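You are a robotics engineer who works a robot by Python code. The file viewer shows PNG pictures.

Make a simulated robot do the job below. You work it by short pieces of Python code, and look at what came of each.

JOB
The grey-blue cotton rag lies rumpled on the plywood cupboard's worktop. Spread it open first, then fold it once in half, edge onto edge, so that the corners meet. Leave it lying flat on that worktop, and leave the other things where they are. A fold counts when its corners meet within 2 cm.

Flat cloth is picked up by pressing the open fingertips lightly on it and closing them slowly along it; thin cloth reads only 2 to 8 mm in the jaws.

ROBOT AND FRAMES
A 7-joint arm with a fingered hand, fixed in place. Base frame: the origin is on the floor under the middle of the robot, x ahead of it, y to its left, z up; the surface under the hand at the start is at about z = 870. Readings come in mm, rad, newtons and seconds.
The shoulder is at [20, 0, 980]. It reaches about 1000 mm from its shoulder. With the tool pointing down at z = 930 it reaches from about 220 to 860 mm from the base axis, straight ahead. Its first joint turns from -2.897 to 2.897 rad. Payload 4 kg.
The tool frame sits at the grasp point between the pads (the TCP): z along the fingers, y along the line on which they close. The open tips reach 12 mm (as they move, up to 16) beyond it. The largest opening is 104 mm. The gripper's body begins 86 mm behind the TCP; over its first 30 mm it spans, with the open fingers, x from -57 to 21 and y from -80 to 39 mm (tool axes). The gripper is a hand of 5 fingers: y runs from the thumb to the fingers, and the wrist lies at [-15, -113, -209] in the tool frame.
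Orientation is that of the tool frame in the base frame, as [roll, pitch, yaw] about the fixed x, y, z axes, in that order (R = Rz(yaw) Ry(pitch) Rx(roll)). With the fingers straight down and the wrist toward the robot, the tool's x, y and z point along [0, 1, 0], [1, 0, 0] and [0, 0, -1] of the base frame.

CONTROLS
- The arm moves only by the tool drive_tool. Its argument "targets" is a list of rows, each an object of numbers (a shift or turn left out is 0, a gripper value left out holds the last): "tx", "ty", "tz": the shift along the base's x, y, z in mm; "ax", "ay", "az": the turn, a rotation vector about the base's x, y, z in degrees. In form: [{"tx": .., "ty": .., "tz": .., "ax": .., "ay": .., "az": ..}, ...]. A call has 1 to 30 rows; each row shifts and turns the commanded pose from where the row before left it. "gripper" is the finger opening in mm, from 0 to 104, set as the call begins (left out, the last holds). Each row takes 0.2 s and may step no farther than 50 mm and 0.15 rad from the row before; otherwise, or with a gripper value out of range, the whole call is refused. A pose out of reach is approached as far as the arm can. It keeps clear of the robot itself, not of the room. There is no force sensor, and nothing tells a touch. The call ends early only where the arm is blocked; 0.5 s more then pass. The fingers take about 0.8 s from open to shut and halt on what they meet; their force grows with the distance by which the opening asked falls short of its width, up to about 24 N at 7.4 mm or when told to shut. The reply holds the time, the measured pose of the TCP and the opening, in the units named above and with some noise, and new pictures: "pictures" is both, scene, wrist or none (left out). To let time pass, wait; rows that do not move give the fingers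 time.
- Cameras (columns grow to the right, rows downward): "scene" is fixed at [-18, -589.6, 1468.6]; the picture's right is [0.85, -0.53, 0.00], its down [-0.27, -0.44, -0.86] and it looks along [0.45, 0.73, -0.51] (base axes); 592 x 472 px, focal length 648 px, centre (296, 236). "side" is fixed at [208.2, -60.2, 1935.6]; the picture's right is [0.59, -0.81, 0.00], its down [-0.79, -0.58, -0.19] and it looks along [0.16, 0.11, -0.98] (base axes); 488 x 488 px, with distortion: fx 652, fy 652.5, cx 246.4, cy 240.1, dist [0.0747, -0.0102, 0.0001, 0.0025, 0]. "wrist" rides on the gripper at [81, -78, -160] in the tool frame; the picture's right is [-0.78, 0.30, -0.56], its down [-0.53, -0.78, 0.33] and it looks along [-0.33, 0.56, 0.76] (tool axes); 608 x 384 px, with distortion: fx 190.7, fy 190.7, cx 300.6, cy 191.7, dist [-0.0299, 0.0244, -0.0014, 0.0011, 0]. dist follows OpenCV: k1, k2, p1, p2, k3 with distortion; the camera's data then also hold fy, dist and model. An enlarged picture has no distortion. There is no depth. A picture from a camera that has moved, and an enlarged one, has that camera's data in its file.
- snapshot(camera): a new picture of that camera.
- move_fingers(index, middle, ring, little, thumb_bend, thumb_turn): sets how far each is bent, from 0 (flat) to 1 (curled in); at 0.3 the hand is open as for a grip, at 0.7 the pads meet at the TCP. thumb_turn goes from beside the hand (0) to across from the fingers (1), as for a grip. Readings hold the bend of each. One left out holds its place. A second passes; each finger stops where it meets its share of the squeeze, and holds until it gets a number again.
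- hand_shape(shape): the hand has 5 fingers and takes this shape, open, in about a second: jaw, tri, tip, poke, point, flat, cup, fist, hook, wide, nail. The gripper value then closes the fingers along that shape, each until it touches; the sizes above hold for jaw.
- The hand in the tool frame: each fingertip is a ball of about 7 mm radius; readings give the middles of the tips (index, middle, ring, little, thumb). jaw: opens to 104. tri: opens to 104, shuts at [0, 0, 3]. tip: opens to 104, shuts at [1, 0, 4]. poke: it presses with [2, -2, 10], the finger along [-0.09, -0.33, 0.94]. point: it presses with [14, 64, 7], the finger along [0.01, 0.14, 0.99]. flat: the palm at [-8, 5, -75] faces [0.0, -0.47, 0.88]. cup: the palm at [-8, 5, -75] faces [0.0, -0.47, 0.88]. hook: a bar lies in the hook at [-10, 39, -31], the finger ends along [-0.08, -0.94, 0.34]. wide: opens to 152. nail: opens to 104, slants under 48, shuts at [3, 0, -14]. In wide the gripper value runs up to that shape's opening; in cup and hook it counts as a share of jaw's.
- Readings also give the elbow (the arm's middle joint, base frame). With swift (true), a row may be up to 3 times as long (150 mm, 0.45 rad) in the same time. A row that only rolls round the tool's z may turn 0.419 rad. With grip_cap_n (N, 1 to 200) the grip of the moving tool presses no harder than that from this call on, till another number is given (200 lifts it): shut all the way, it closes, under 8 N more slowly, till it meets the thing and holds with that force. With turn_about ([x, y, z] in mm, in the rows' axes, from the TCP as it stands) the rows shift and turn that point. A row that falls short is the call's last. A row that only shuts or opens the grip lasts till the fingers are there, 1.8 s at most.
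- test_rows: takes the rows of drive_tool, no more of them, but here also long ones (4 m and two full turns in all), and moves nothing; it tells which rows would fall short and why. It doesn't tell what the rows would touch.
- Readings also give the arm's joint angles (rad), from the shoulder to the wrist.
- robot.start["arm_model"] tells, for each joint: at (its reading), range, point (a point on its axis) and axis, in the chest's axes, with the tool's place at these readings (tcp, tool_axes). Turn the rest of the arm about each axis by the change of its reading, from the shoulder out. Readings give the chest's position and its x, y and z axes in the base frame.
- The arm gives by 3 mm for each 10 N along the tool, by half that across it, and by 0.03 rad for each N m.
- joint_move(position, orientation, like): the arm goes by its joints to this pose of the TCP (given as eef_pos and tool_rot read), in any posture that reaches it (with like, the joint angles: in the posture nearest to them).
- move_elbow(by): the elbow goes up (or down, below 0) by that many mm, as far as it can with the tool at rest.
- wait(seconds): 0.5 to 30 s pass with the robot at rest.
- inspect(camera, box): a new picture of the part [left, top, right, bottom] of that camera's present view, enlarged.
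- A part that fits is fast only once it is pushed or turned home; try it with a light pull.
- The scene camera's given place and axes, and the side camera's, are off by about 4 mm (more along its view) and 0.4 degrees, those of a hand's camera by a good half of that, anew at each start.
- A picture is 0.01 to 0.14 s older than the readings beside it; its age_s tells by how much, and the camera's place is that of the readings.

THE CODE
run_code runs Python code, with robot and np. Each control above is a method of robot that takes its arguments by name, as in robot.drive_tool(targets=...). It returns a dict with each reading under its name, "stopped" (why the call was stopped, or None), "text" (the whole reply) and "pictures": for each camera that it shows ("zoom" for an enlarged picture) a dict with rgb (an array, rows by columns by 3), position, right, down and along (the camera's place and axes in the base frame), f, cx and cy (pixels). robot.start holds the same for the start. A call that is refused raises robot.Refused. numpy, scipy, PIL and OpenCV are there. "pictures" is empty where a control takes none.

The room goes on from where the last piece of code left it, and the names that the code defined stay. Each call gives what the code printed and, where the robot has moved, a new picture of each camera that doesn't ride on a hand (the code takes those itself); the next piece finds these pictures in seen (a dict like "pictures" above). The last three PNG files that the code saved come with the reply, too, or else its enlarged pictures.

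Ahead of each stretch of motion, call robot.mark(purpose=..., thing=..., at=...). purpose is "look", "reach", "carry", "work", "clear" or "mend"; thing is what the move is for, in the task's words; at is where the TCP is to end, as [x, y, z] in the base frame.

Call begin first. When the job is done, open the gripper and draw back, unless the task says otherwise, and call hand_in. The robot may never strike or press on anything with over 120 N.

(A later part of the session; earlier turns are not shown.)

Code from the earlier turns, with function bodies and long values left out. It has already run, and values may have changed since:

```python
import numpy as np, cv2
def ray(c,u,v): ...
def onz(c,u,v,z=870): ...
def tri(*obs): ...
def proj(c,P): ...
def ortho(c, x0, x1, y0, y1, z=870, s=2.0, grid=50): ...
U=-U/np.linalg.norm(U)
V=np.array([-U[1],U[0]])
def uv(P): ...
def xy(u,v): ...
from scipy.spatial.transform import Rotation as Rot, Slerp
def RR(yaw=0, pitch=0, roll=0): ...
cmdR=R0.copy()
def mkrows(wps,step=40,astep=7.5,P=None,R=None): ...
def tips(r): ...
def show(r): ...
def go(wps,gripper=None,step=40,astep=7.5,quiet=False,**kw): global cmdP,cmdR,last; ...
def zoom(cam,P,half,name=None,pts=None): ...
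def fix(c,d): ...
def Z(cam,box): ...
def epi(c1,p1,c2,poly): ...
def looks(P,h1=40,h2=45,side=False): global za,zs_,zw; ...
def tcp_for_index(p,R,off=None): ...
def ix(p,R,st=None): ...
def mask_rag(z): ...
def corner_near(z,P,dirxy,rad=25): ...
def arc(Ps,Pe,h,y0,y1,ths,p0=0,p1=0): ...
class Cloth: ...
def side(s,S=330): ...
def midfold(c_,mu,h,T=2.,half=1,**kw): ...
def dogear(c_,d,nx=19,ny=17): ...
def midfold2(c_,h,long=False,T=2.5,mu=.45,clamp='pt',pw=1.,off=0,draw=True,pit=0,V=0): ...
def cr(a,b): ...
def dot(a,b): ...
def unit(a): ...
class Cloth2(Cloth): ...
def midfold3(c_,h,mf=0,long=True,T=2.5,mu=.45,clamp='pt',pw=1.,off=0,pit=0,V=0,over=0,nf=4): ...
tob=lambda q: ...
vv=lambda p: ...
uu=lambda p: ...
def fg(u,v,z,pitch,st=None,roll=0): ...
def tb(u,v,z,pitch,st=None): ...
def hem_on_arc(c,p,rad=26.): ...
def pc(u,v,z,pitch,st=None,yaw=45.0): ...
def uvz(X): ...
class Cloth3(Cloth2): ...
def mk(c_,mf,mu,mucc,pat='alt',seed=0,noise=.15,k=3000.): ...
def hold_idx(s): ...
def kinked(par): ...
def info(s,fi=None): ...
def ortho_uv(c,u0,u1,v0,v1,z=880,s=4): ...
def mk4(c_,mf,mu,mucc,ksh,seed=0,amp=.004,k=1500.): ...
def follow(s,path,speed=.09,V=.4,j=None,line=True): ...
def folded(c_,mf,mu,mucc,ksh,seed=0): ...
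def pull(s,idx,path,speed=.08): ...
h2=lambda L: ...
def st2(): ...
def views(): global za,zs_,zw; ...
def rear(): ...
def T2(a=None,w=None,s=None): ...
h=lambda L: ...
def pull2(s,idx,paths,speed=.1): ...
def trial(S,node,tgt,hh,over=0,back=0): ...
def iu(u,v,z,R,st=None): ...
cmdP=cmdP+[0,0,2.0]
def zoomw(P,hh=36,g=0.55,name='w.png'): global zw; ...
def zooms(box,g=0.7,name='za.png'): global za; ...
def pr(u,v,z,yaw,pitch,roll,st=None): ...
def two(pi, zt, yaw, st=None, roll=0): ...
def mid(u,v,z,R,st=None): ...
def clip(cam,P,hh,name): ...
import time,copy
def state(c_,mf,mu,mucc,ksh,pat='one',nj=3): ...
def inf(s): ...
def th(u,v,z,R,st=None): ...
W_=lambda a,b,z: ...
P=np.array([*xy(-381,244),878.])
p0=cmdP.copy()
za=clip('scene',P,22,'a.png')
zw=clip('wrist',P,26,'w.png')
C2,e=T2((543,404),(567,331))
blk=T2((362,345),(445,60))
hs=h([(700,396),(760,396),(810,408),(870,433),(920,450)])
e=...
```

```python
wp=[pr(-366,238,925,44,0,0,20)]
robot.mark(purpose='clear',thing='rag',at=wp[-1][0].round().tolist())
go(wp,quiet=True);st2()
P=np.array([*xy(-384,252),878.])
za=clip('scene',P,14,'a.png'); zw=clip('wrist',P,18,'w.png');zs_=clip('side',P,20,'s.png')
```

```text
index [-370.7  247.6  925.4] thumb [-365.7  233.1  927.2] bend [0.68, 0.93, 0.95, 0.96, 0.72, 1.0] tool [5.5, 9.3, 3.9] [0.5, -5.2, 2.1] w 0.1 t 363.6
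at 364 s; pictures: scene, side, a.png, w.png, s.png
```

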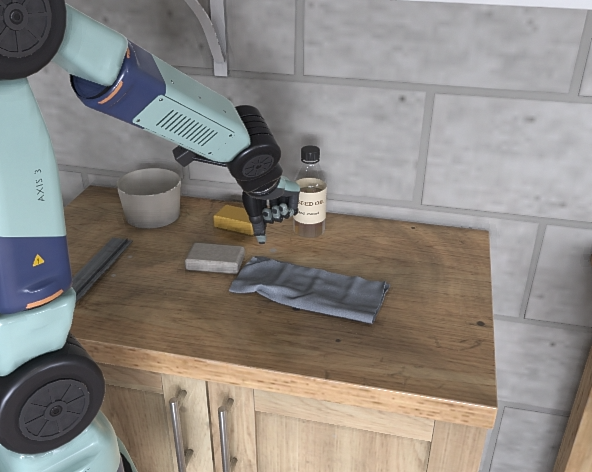

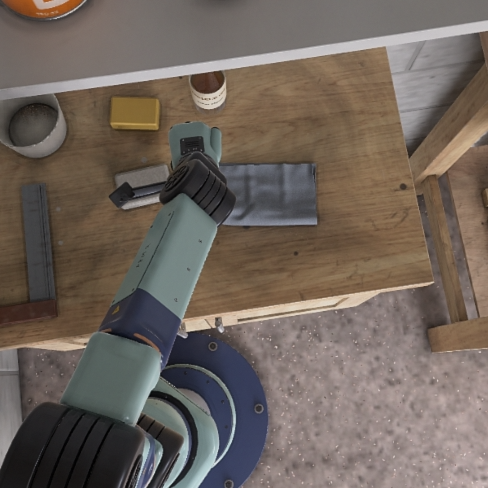

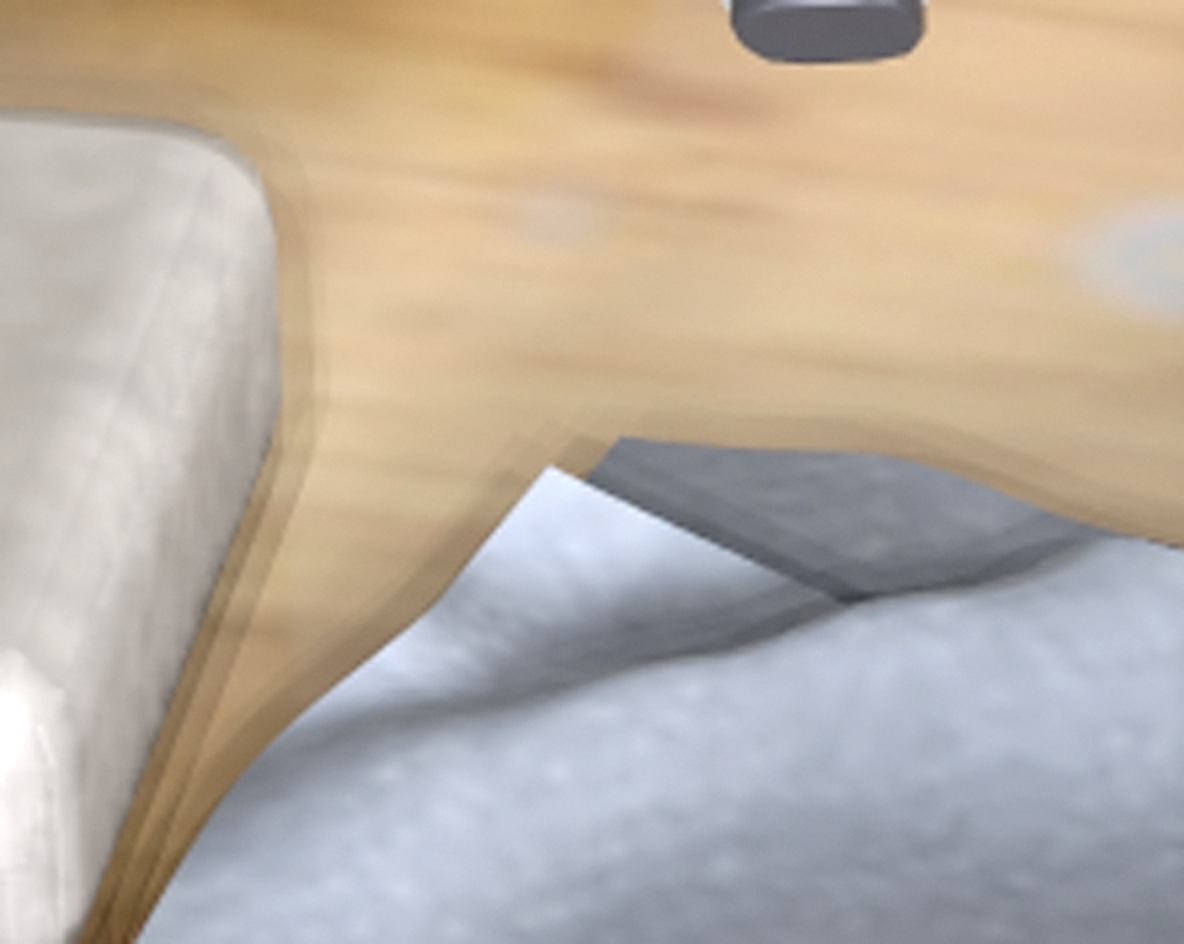

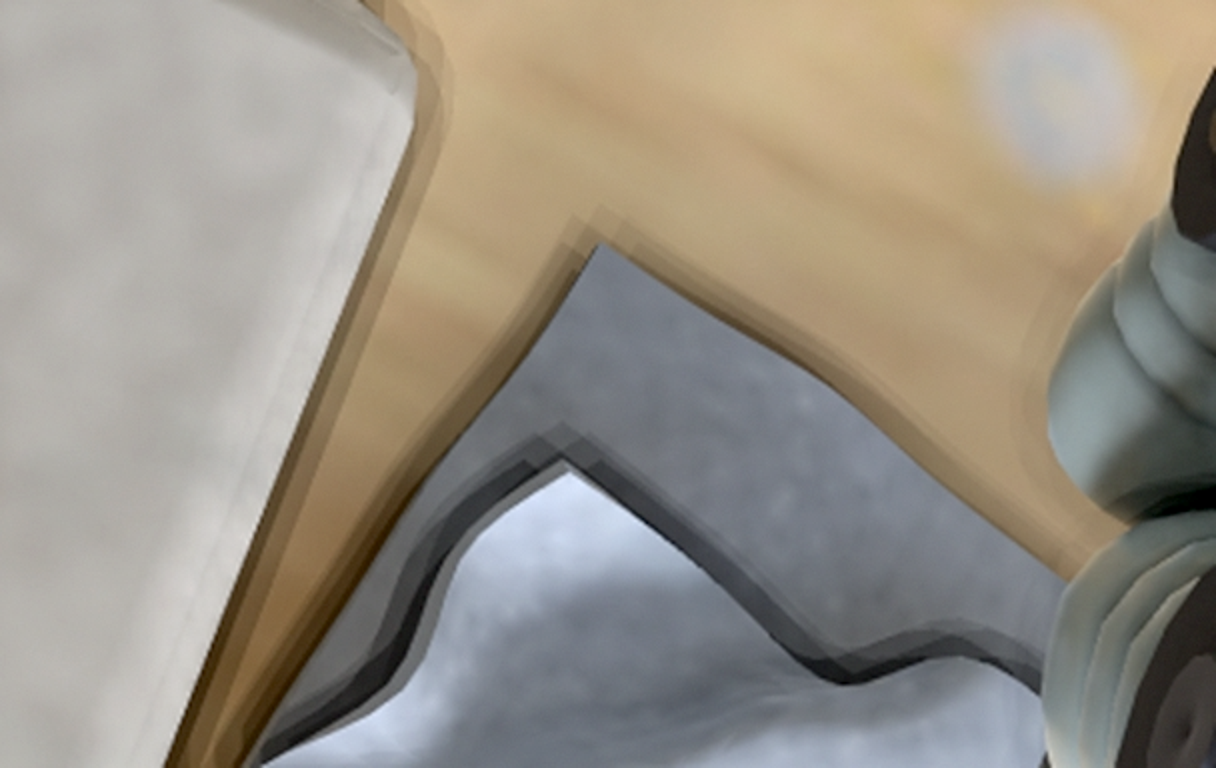

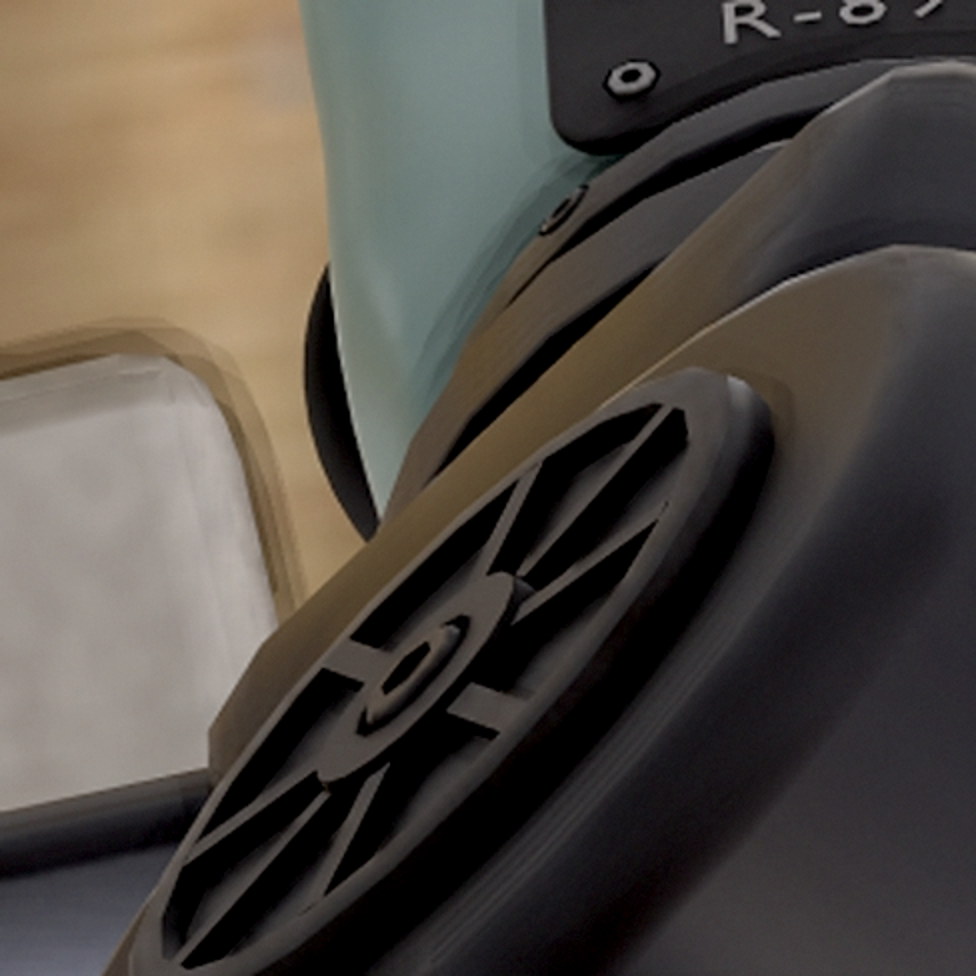

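```python
C2,e1=T2((551,464),(570,471));D2,e2=T2((620,437),(600,243));print(C2,e1,D2,e2,C2-D2,np.linalg.norm(C2-D2))
hs=h([(620,437),(750,449),(880,455),(950,470),(1020,498),(1100,530)])
for p in h([(700,308),(780,353),(840,392),(920,465),(1000,528)]):
    X,e=epi(zw,p,za,hs);print('bottom hem',p,np.round(uvz(X),1),e)
hs=h([(551,464),(650,513),(750,560),(840,602)])
for p in h([(640,522),(700,572),(770,636)]):
    X,e=epi(zw,p,za,hs);print('top hem',p,np.round(uvz(X),1),e)
```

```text
[-385.8  243.8  883.8] [0.9, 0.9] [-387.4  260.6  874.8] [0.9, 0.9] [  1.6 -16.8   9. ] 19.125898671696458
bottom hem (350.0, 154.0) [-381.8  258.5  877.2] [0.0, 0.0]
bottom hem (390.0, 176.5) [-376.4  258.5  877.6] [0.0, 0.0]
bottom hem (420.0, 196.0) [-372.2  257.9  878.4] [0.0, 0.0]
bottom hem (460.0, 232.5) [-366.   256.2  879. ] [0.0, 0.0]
bottom hem (500.0, 264.0) [-358.9  256.4  876.7] [0.0, 0.0]
top hem (320.0, 261.0) [-382.   242.3  884.6] [0.0, 0.0]
top hem (350.0, 286.0) [-377.1  242.3  882.6] [0.0, 0.0]
top hem (385.0, 318.0) [-371.1  241.9  880.6] [0.0, 0.0]
at 364 s; pictures: none, as the robot has not moved
```

```python
t0=time.time();ST2={}
for par in ((.014,7e-4,.3,.4,.2),(.016,1.0e-3,.3,.4,.2),(.014,7e-4,.2,.3,.2),(.016,1.0e-3,.3,.4,.02)):
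    try:
        s=state(*par,nj=5);ST2[par]=s;print(par,inf(s))
        s2=copy.deepcopy(s);pull(s2,s2.I[1,1:2],[(0,0,15),(15,0,20),(20,0,3)]);s2.run(.2);print('  low',inf(s2))
    except Exception as e: print(par,e)
print(time.time()-t0)
```

```text
(0.014, 0.0007, 0.3, 0.4, 0.2) C-D [-10.  -4.   2.] B-A [ 1. -5.  2.] D [211.  -0.] A [213. 230.] top 14
  low C-D [-5. -3.  2.] B-A [ 2. -3.  2.] D [225.  -1.] A [210. 229.] top 14
(0.016, 0.001, 0.3, 0.4, 0.2) C-D [-10.  -5.   2.] B-A [ 2. -5.  2.] D [210.   0.] A [212. 230.] top 14
  low C-D [-7. -4.  2.] B-A [ 2. -3.  2.] D [226.  -0.] A [209. 229.] top 14
(0.014, 0.0007, 0.2, 0.3, 0.2) C-D [-10.  -5.   2.] B-A [ 2. -5.  2.] D [210.  -0.] A [213. 230.] top 14
  low C-D [-6. -3.  2.] B-A [ 0. -3.  2.] D [228.  -1.] A [209. 228.] top 14
(0.016, 0.001, 0.3, 0.4, 0.02) C-D [-9. -4.  2.] B-A [ 1. -4.  2.] D [212.  -0.] A [213. 230.] top 14
  low C-D [-8. -5.  2.] B-A [ 1. -4.  2.] D [228.   1.] A [210. 230.] top 14
35.87370586395264
at 364 s; pictures: none, as the robot has not moved
```

```python
robot.mark(purpose='mend',thing='rag',at=np.r_[xy(-373,252),900].round().tolist())
last=robot.move_fingers(index=0.62,thumb_bend=0.68);st2()
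wp=[two((-371,269,896),898.5,22,14)]
print([np.round(uvz(wp[-1][0]+wp[-1][1]@np.array(last['fingertips'][i])),1) for i in (0,4)])
rows,_,_=mkrows(wp);print(robot.test_rows(targets=rows)['text'][:30])
go(wp,quiet=True);st2();print(last['joint angles'])
P=np.array([*xy(-376,252),882.])
za=clip('scene',P,22,'a.png'); zw=clip('wrist',P,28,'w.png')
```

```text
index [-370.7  255.   925.7] thumb [-365.6  228.3  925.8] bend [0.62, 0.93, 0.95, 0.96, 0.68, 1.0] tool [5.9, 16.6, 3.5] [0.6, -10.0, 3.4] w 12.3 t 364.7
[array([-371.,  269.,  896.]), array([-376.2,  242.5,  898.5])]
every row is in reach
fingerti
index [-371.1  271.8  896.2] thumb [-376.2  245.3  898.6] bend [0.62, 0.93, 0.95, 0.96, 0.68, 1.0] tool [5.9, 16.6, 3.5] [0.6, -10.0, 3.4] w 13.3 t 366.4
[-1.161, 0.222, -0.747, 2.072, -2.833, -0.358, 2.967]
at 366 s; pictures: scene, side, a.png, w.png
```

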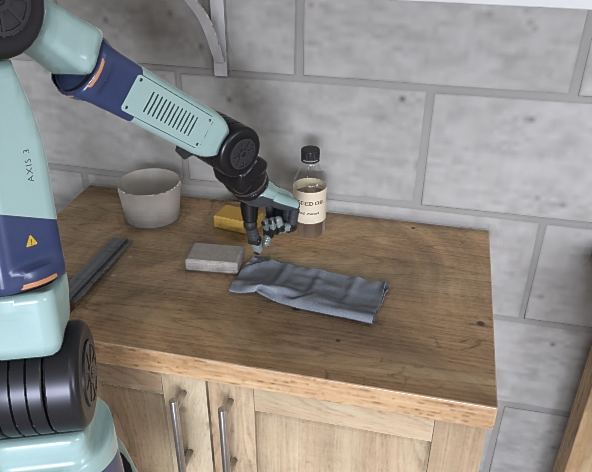

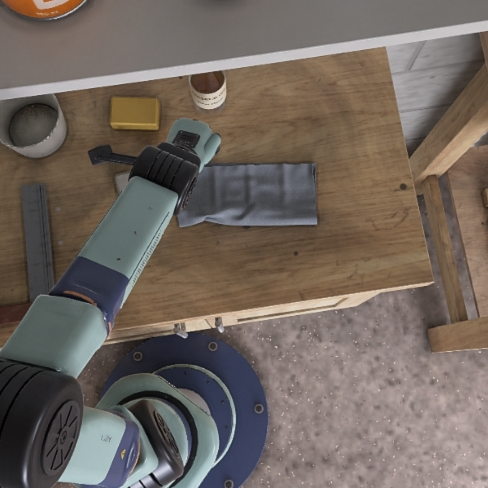

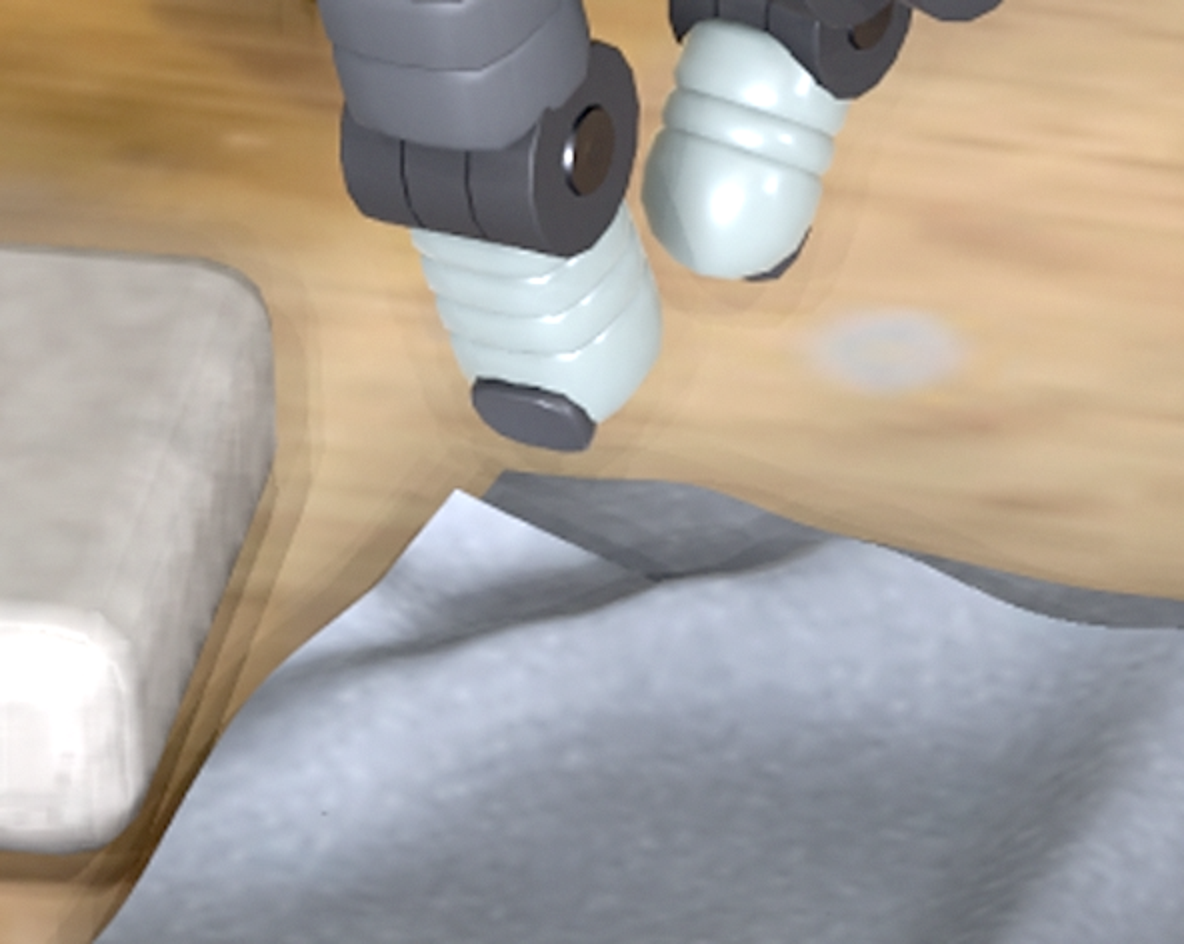

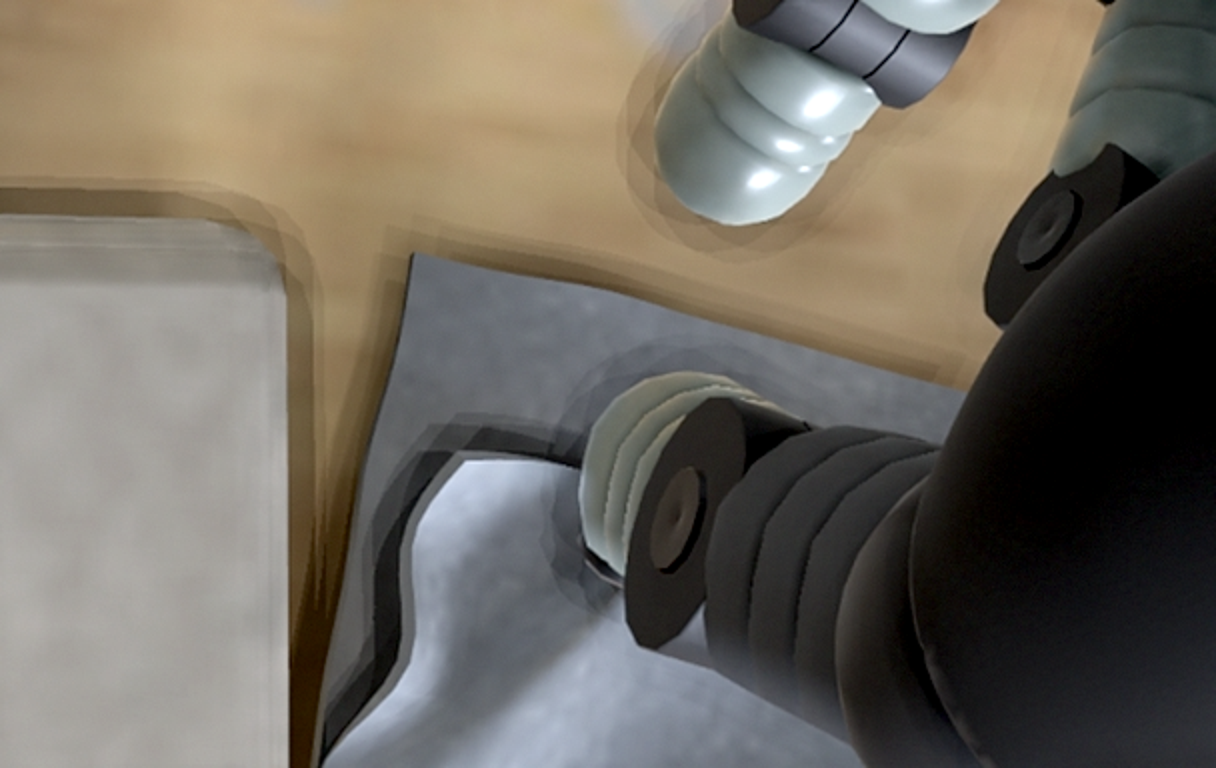

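```python
T=tips(last);I_,e=T2((732,190),(742,140));off=np.array(uvz(T[0]))-I_;print('index',I_,e,'off',off.round(1))
C2,e1=T2((457,489),(464,461));D2,e2=T2((504,470),(414,253));print('C',(C2+off).round(1),'D',(D2+off).round(1),(C2-D2).round(1),np.linalg.norm(C2-D2).round(1))
hs=h([(504,470),(600,479),(680,482),(730,495),(790,520),(830,535)])
for p in h([(500,271),(560,281),(620,294),(680,312),(760,335)]):
    X,e=epi(zw,p,za,hs);print('bottom hem',p,np.round(uvz(X)+off,1),e)
hs=h([(457,489),(560,535),(655,578)])
for p in h([(510,460),(570,465)]):
    X,e=epi(zw,p,za,hs);print('top hem',p,np.round(uvz(X)+off,1),e)
print([(j.get('range')) for j in robot.start['arm_model']['joints']] if 'joints' in robot.start['arm_model'] else robot.start['arm_model'])
b=np.array(last['fingertips'][4])
w1=two((-371,267,876.5),879,22);Tc=w1[0]+w1[1]@b;R=RR(22,12)
rows,_,_=mkrows([w1,(Tc-R@b,R)]);print(robot.test_rows(targets=rows)['text'][:200])
```

```text
index [-371.7  270.4  896.6] [1.9, 1.9] off [ 0.6  1.4 -0.4]
C [-386.4  247.3  881.6] D [-388.   264.2  872.6] [  1.6 -16.9   9. ] 19.2
bottom hem (250.0, 135.5) [-382.9  262.4  875.2] [0.0, 0.0]
bottom hem (280.0, 140.5) [-377.8  262.   875.6] [0.0, 0.0]
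bottom hem (310.0, 147.0) [-372.7  261.3  876.6] [0.0, 0.0]
bottom hem (340.0, 156.0) [-367.1  260.4  876.8] [0.0, 0.0]
bottom hem (380.0, 167.5) [-358.4  259.6  874.9] [0.1, 0.1]
top hem (255.0, 230.0) [-384.7  246.6  883.1] [0.0, 0.0]
top hem (285.0, 232.5) [-378.4  246.9  880.6] [0.0, 0.0]
{'at': [0.67405, -0.63722, 1.21597, 1.90171, 0.28082, 0.9266, 0.53477], 'range': [[-2.86234, 2.86234], [-1.46608, 2.05949], [-2.56563, 2.56563], [0.03491, 2.6529], [-2.86234, 2.86234], [-2.00713, 2.00713], [-3.00197, 3.00197]], 'point': [[20.0, 0.0, -190.0], [20.0, 0.0, 0.0], [-33.0, 42.3, 91.6], [-156.6, 141.1, 305.4], [-45.9, 190.7, 297.4], [189.5, 296.0, 280.5], [231.6, 296.0, 224.6]], 'axis': [[0.0, 0.0, -1.0], [0.6241, 0.7813, 0.0], [-0.4649, 0.3713, 0.8038], [-0.3721, 0.7418, -0.5579], [0.9108, 0.4075, -0.0656], [-0.407, 0.8604, -0.3067], [0.6018, 0.0, -0.7987]], 'slides': [False, False, False, False, False, False, False], 'tcp': [302.9, 310.9, 71.3], 'tool_axes': [[0.0, 1.0, -0.0001], [1.0, 0.0, 0.0], [0.0, -0.0001, -1.0]]}
every row is in reach
fingertips at the last pose, as now bent (base frame): [[433.0, 228.0, 884.0], [410.0, 203.0, 930.0], [412.0, 186.0, 938.0], [414.0, 175.0, 943.0], [411.0, 214.0, 879.0]]
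at 366 s; pictures: scene, side
```

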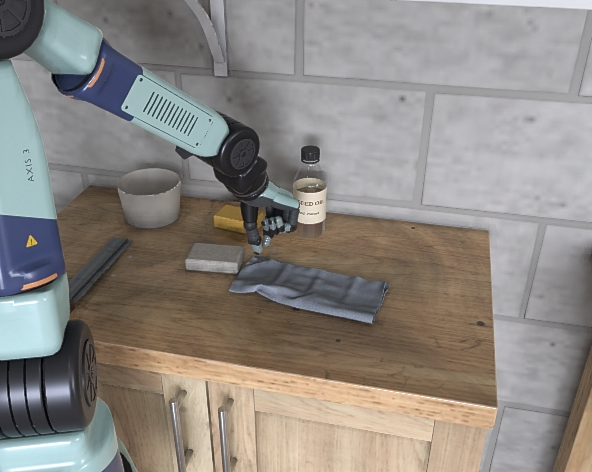

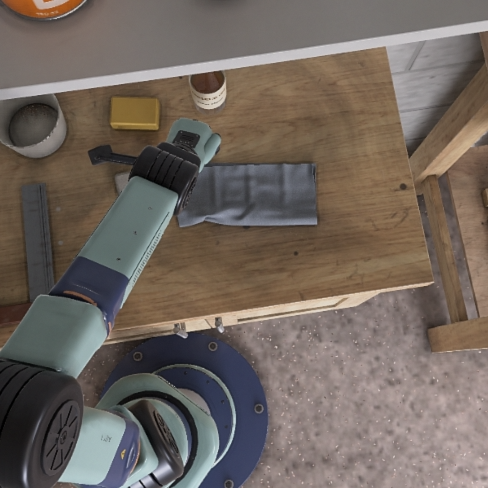

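```python
wp=[two((-372.8,268,884),886.5,23,12),two((-372.8,267.8,876.8),879.3,23,3.7)]
robot.mark(purpose='mend',thing='rag',at=wp[-1][0].round().tolist())
go(wp,quiet=True);st2()
P=np.array([*xy(-376,252),879.])
zw=clip('wrist',P,26,'w0.png')
last=robot.move_fingers(index=0.645);st2()
za=clip('scene',P,20,'a.png'); zw=clip('wrist',P,26,'w.png')
```

```text
index [-372.2  269.3  878.7] thumb [-377.4  242.2  881.6] bend [0.63, 0.93, 0.95, 0.96, 0.68, 1.0] tool [5.9, 16.6, 3.5] [0.9, -10.7, 2.9] w 13.0 t 367.8
index [-372.4  266.5  878.5] thumb [-376.9  242.7  881.4] bend [0.64, 0.93, 0.95, 0.96, 0.68, 1.0] tool [4.9, 14.1, 3.9] [0.4, -9.9, 3.0] w 11.1 t 369.2
at 369 s; pictures: scene, side, w0.png, a.png, w.png
```

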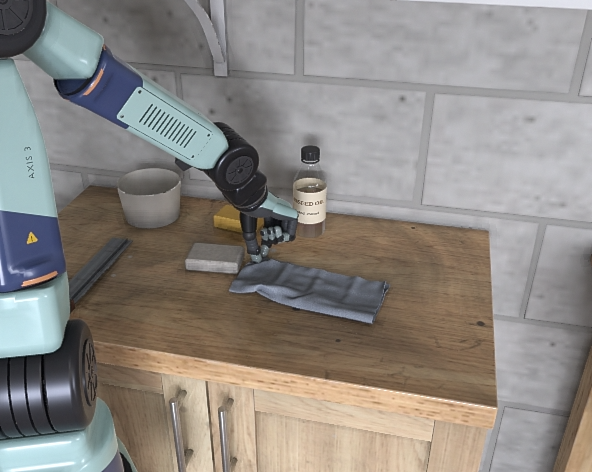

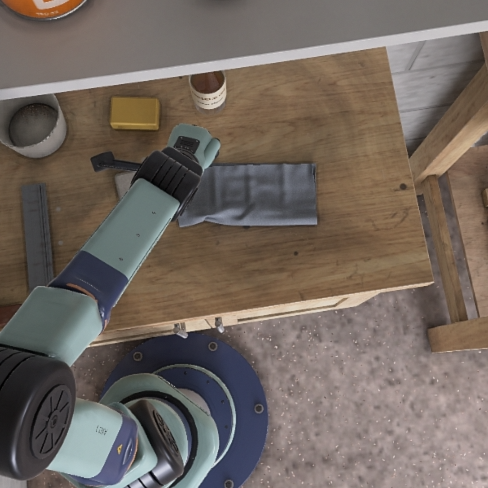

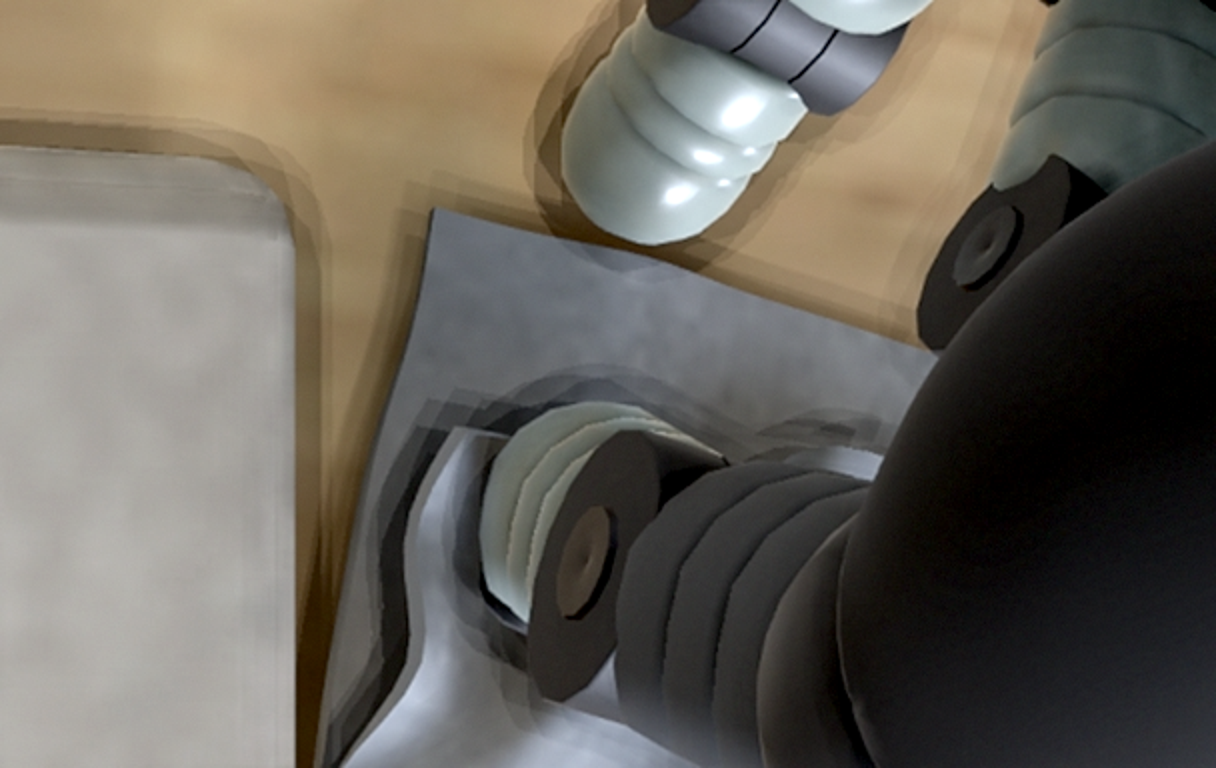

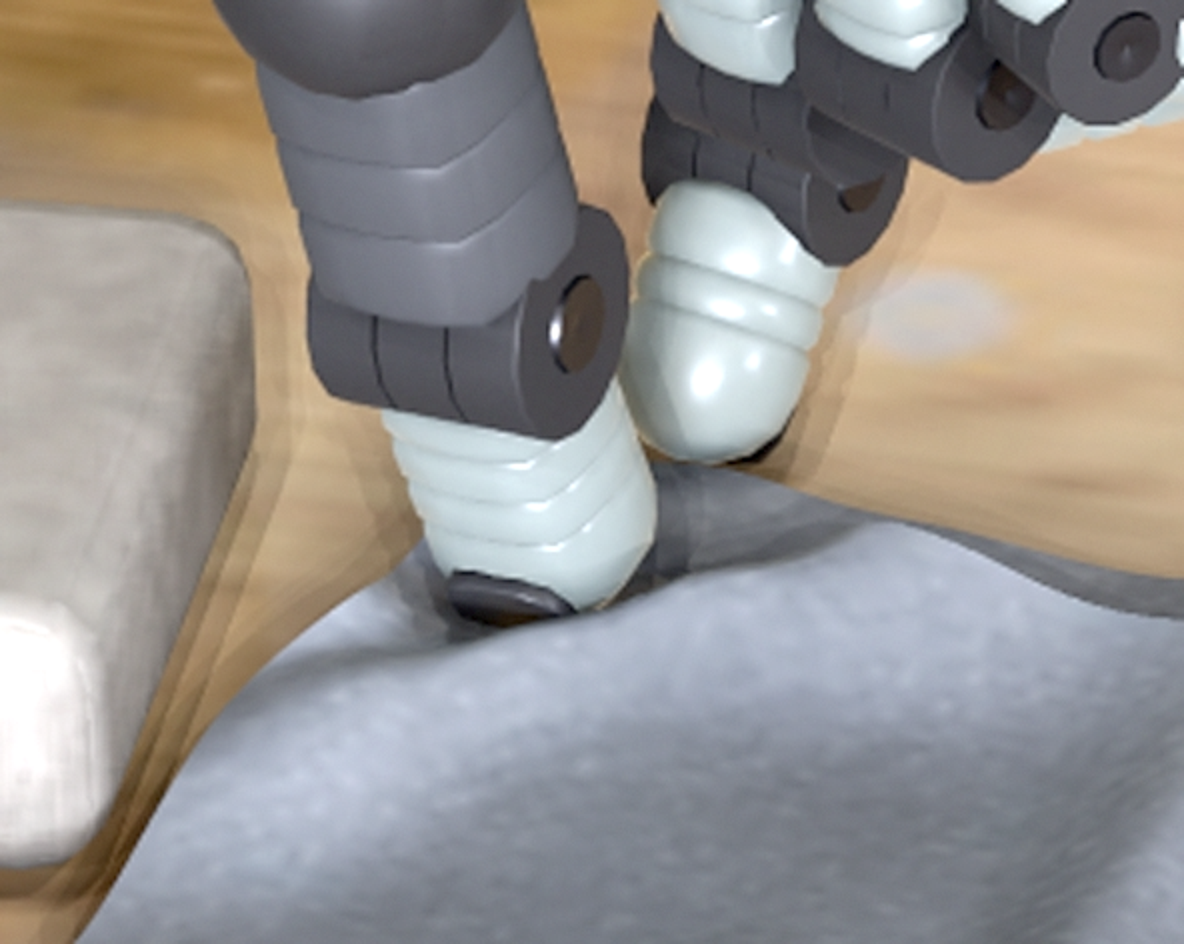

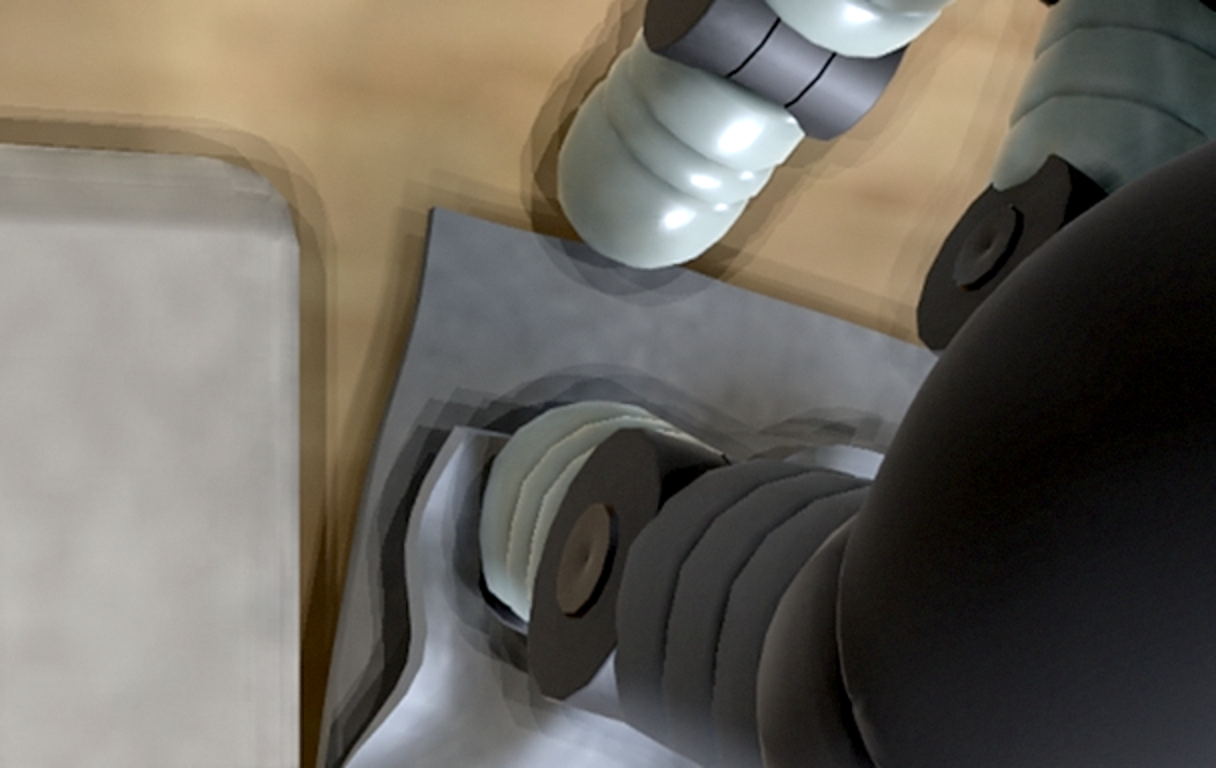

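```python
T=tips(last);I_,e=T2((715,372),(648,178));print('index',I_,e)
hs=h([(660,462),(720,466),(760,478),(800,492),(860,515)])
for p in h([(580,241),(640,255),(700,272),(760,290),(800,303)]):
    X,e=epi(zw,p,za,hs);print('bottom hem',p,np.round(uvz(X)-I_,1),e)
print('spot',T2((930,316),(0,0))[1])
```

```text
index [-373.6  267.7  878.9] [0.9, 0.9]
bottom hem (290.0, 120.5) [-2.8 -4.3 -5.2] [0.5, 0.5]
bottom hem (320.0, 127.5) [ 0.9 -5.3 -3.9] [0.0, 0.0]
bottom hem (350.0, 136.0) [ 6.1 -5.7 -4.2] [0.0, 0.0]
bottom hem (380.0, 145.0) [12.3 -6.  -5.6] [0.0, 0.0]
bottom hem (400.0, 151.5) [14.1 -7.4 -4.2] [0.8, 0.8]
spot [26.8, 26.8]
at 369 s; pictures: none, as the robot has not moved
```

```python
last=robot.move_fingers(index=0.665);st2()
zw=clip('wrist',P,26,'w0.png')
b=np.array(last['fingertips'][4]);piv=cmdP+cmdR@b+[0,0,-7]
ax=-np.array([-np.sin(np.radians(23)),np.cos(np.radians(23)),0])
Rr=Rot.from_rotvec(ax*np.radians(13)).as_matrix();wp=[(piv+Rr@(cmdP-piv)+[0,0,0.3],Rr@cmdR)]
print([np.round(uvz(wp[-1][0]+wp[-1][1]@np.array(last['fingertips'][i])),1) for i in (0,4)])
go(wp,astep=3.3,quiet=True);st2()
za=clip('scene',P,20,'a.png'); zw=clip('wrist',P,26,'w.png')
```

```text
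index [-373.8  265.7  877.9] thumb [-376.8  242.6  880.9] bend [0.66, 0.93, 0.95, 0.96, 0.68, 1.0] tool [6.0, 12.9, 4.1] [0.4, -9.9, 3.0] w 8.9 t 370.6
[array([-374.8,  263. ,  881.8]), array([-377.9,  239.8,  879.8])]
index [-373.6  263.1  881.8] thumb [-376.6  242.5  880.1] bend [0.66, 0.93, 0.95, 0.96, 0.67, 1.0] tool [5.7, 11.7, 3.7] [1.1, -8.7, 2.6] w 6.6 t 372.1
at 372 s; pictures: scene, side, w0.png, a.png, w.png
```

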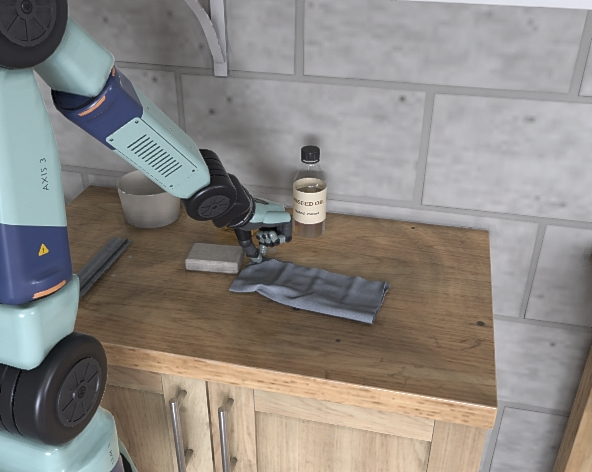

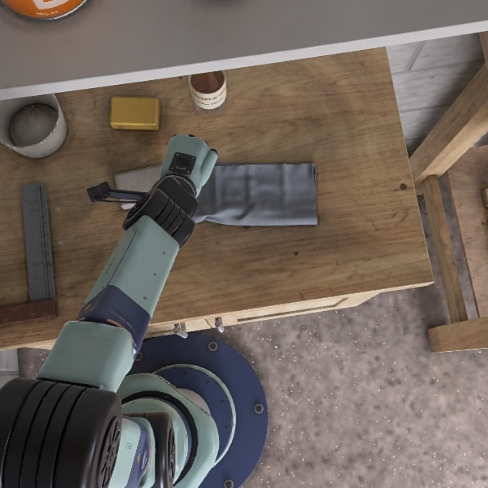

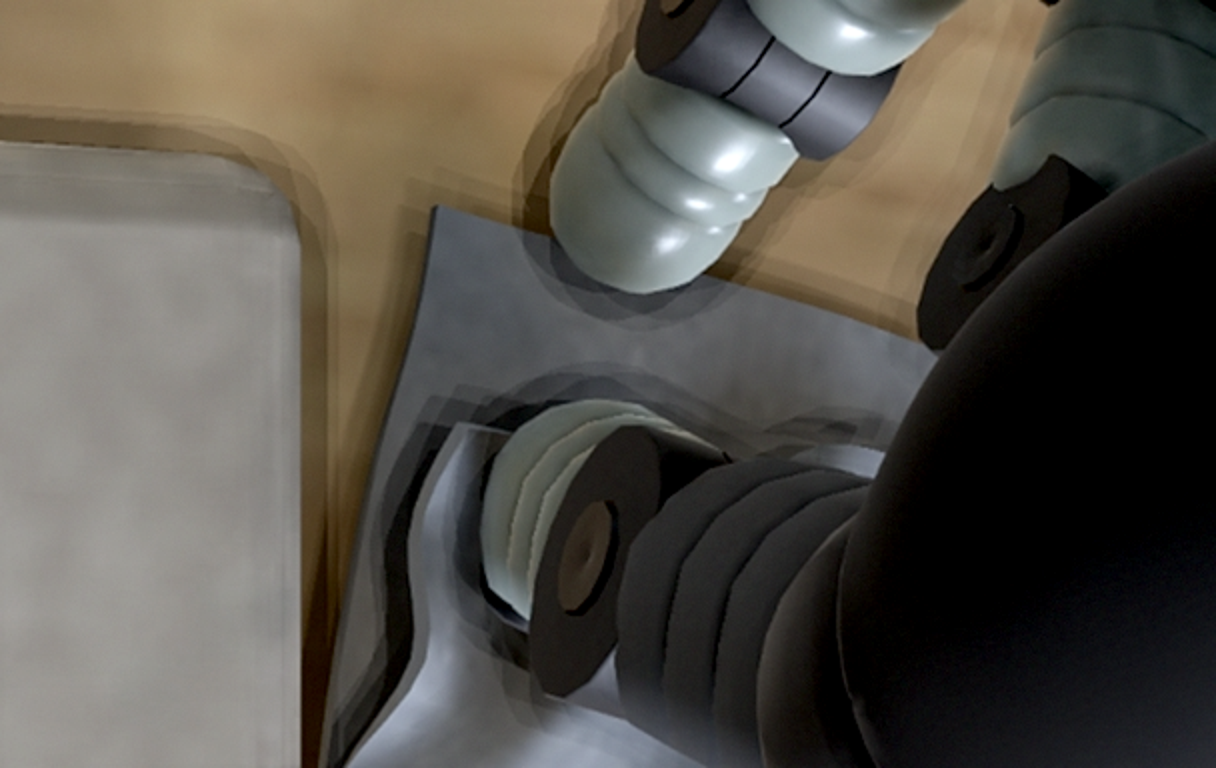

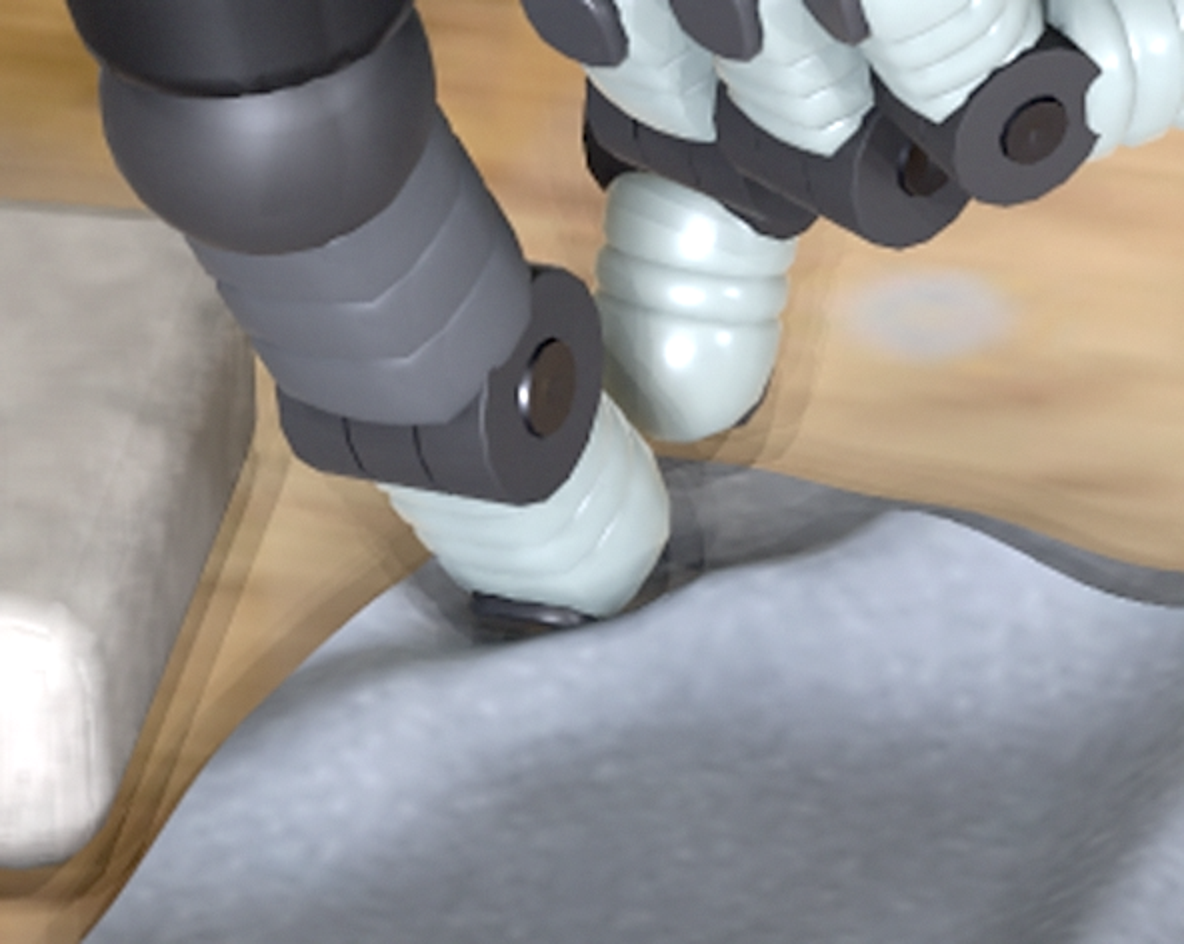

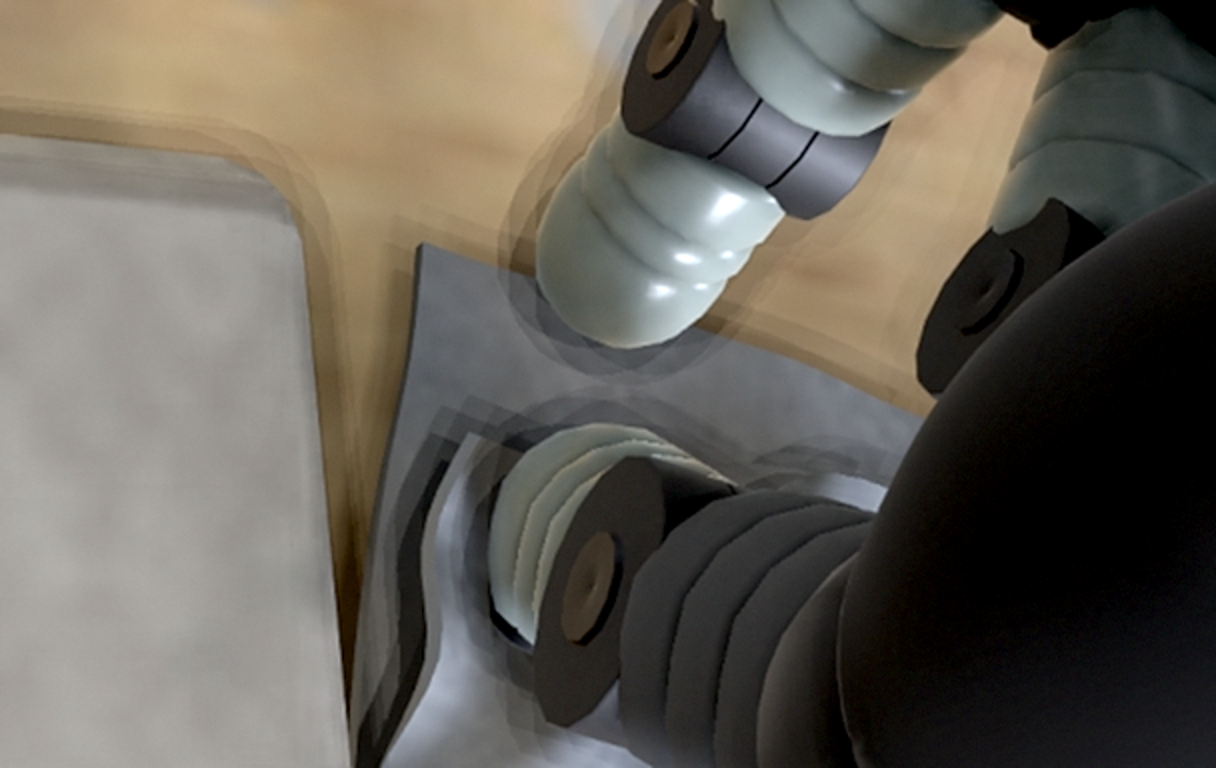

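```python
def rel(cpx,dpx,zc=876,zd=873):
    c=np.array(uvz(onz(zw,cpx[0]/2,cpx[1]/2,zc)));d=np.array(uvz(onz(zw,dpx[0]/2,dpx[1]/2,zd)));print('C',c.round(1),'D',d.round(1),(c-d).round(1))
rel((470,432),(422,243))
za=clip('scene',np.r_[xy(-285,200),880],70,'a0.png')
d=np.r_[U*0.2+V*0.98,0]
robot.mark(purpose='mend',thing='rag',at=(cmdP+d*10).round().tolist())
go([(cmdP+d*10+[0,0,-0.5],None,2.5)],quiet=True);st2()
za=clip('scene',np.r_[xy(-285,200),880],70,'a.png'); zw=clip('wrist',P+d*8,26,'w.png')
```

```text
C [-386.5  248.2  876. ] D [-388.1  262.9  873. ] [  1.6 -14.7   3. ]
index [-371.3  271.7  881.6] thumb [-373.3  249.3  880.4] bend [0.66, 0.93, 0.95, 0.96, 0.67, 1.0] tool [5.7, 11.7, 3.7] [-0.5, -9.9, 1.9] w 7.5 t 373.6
at 374 s; pictures: scene, side, a0.png, a.png, w.png
```

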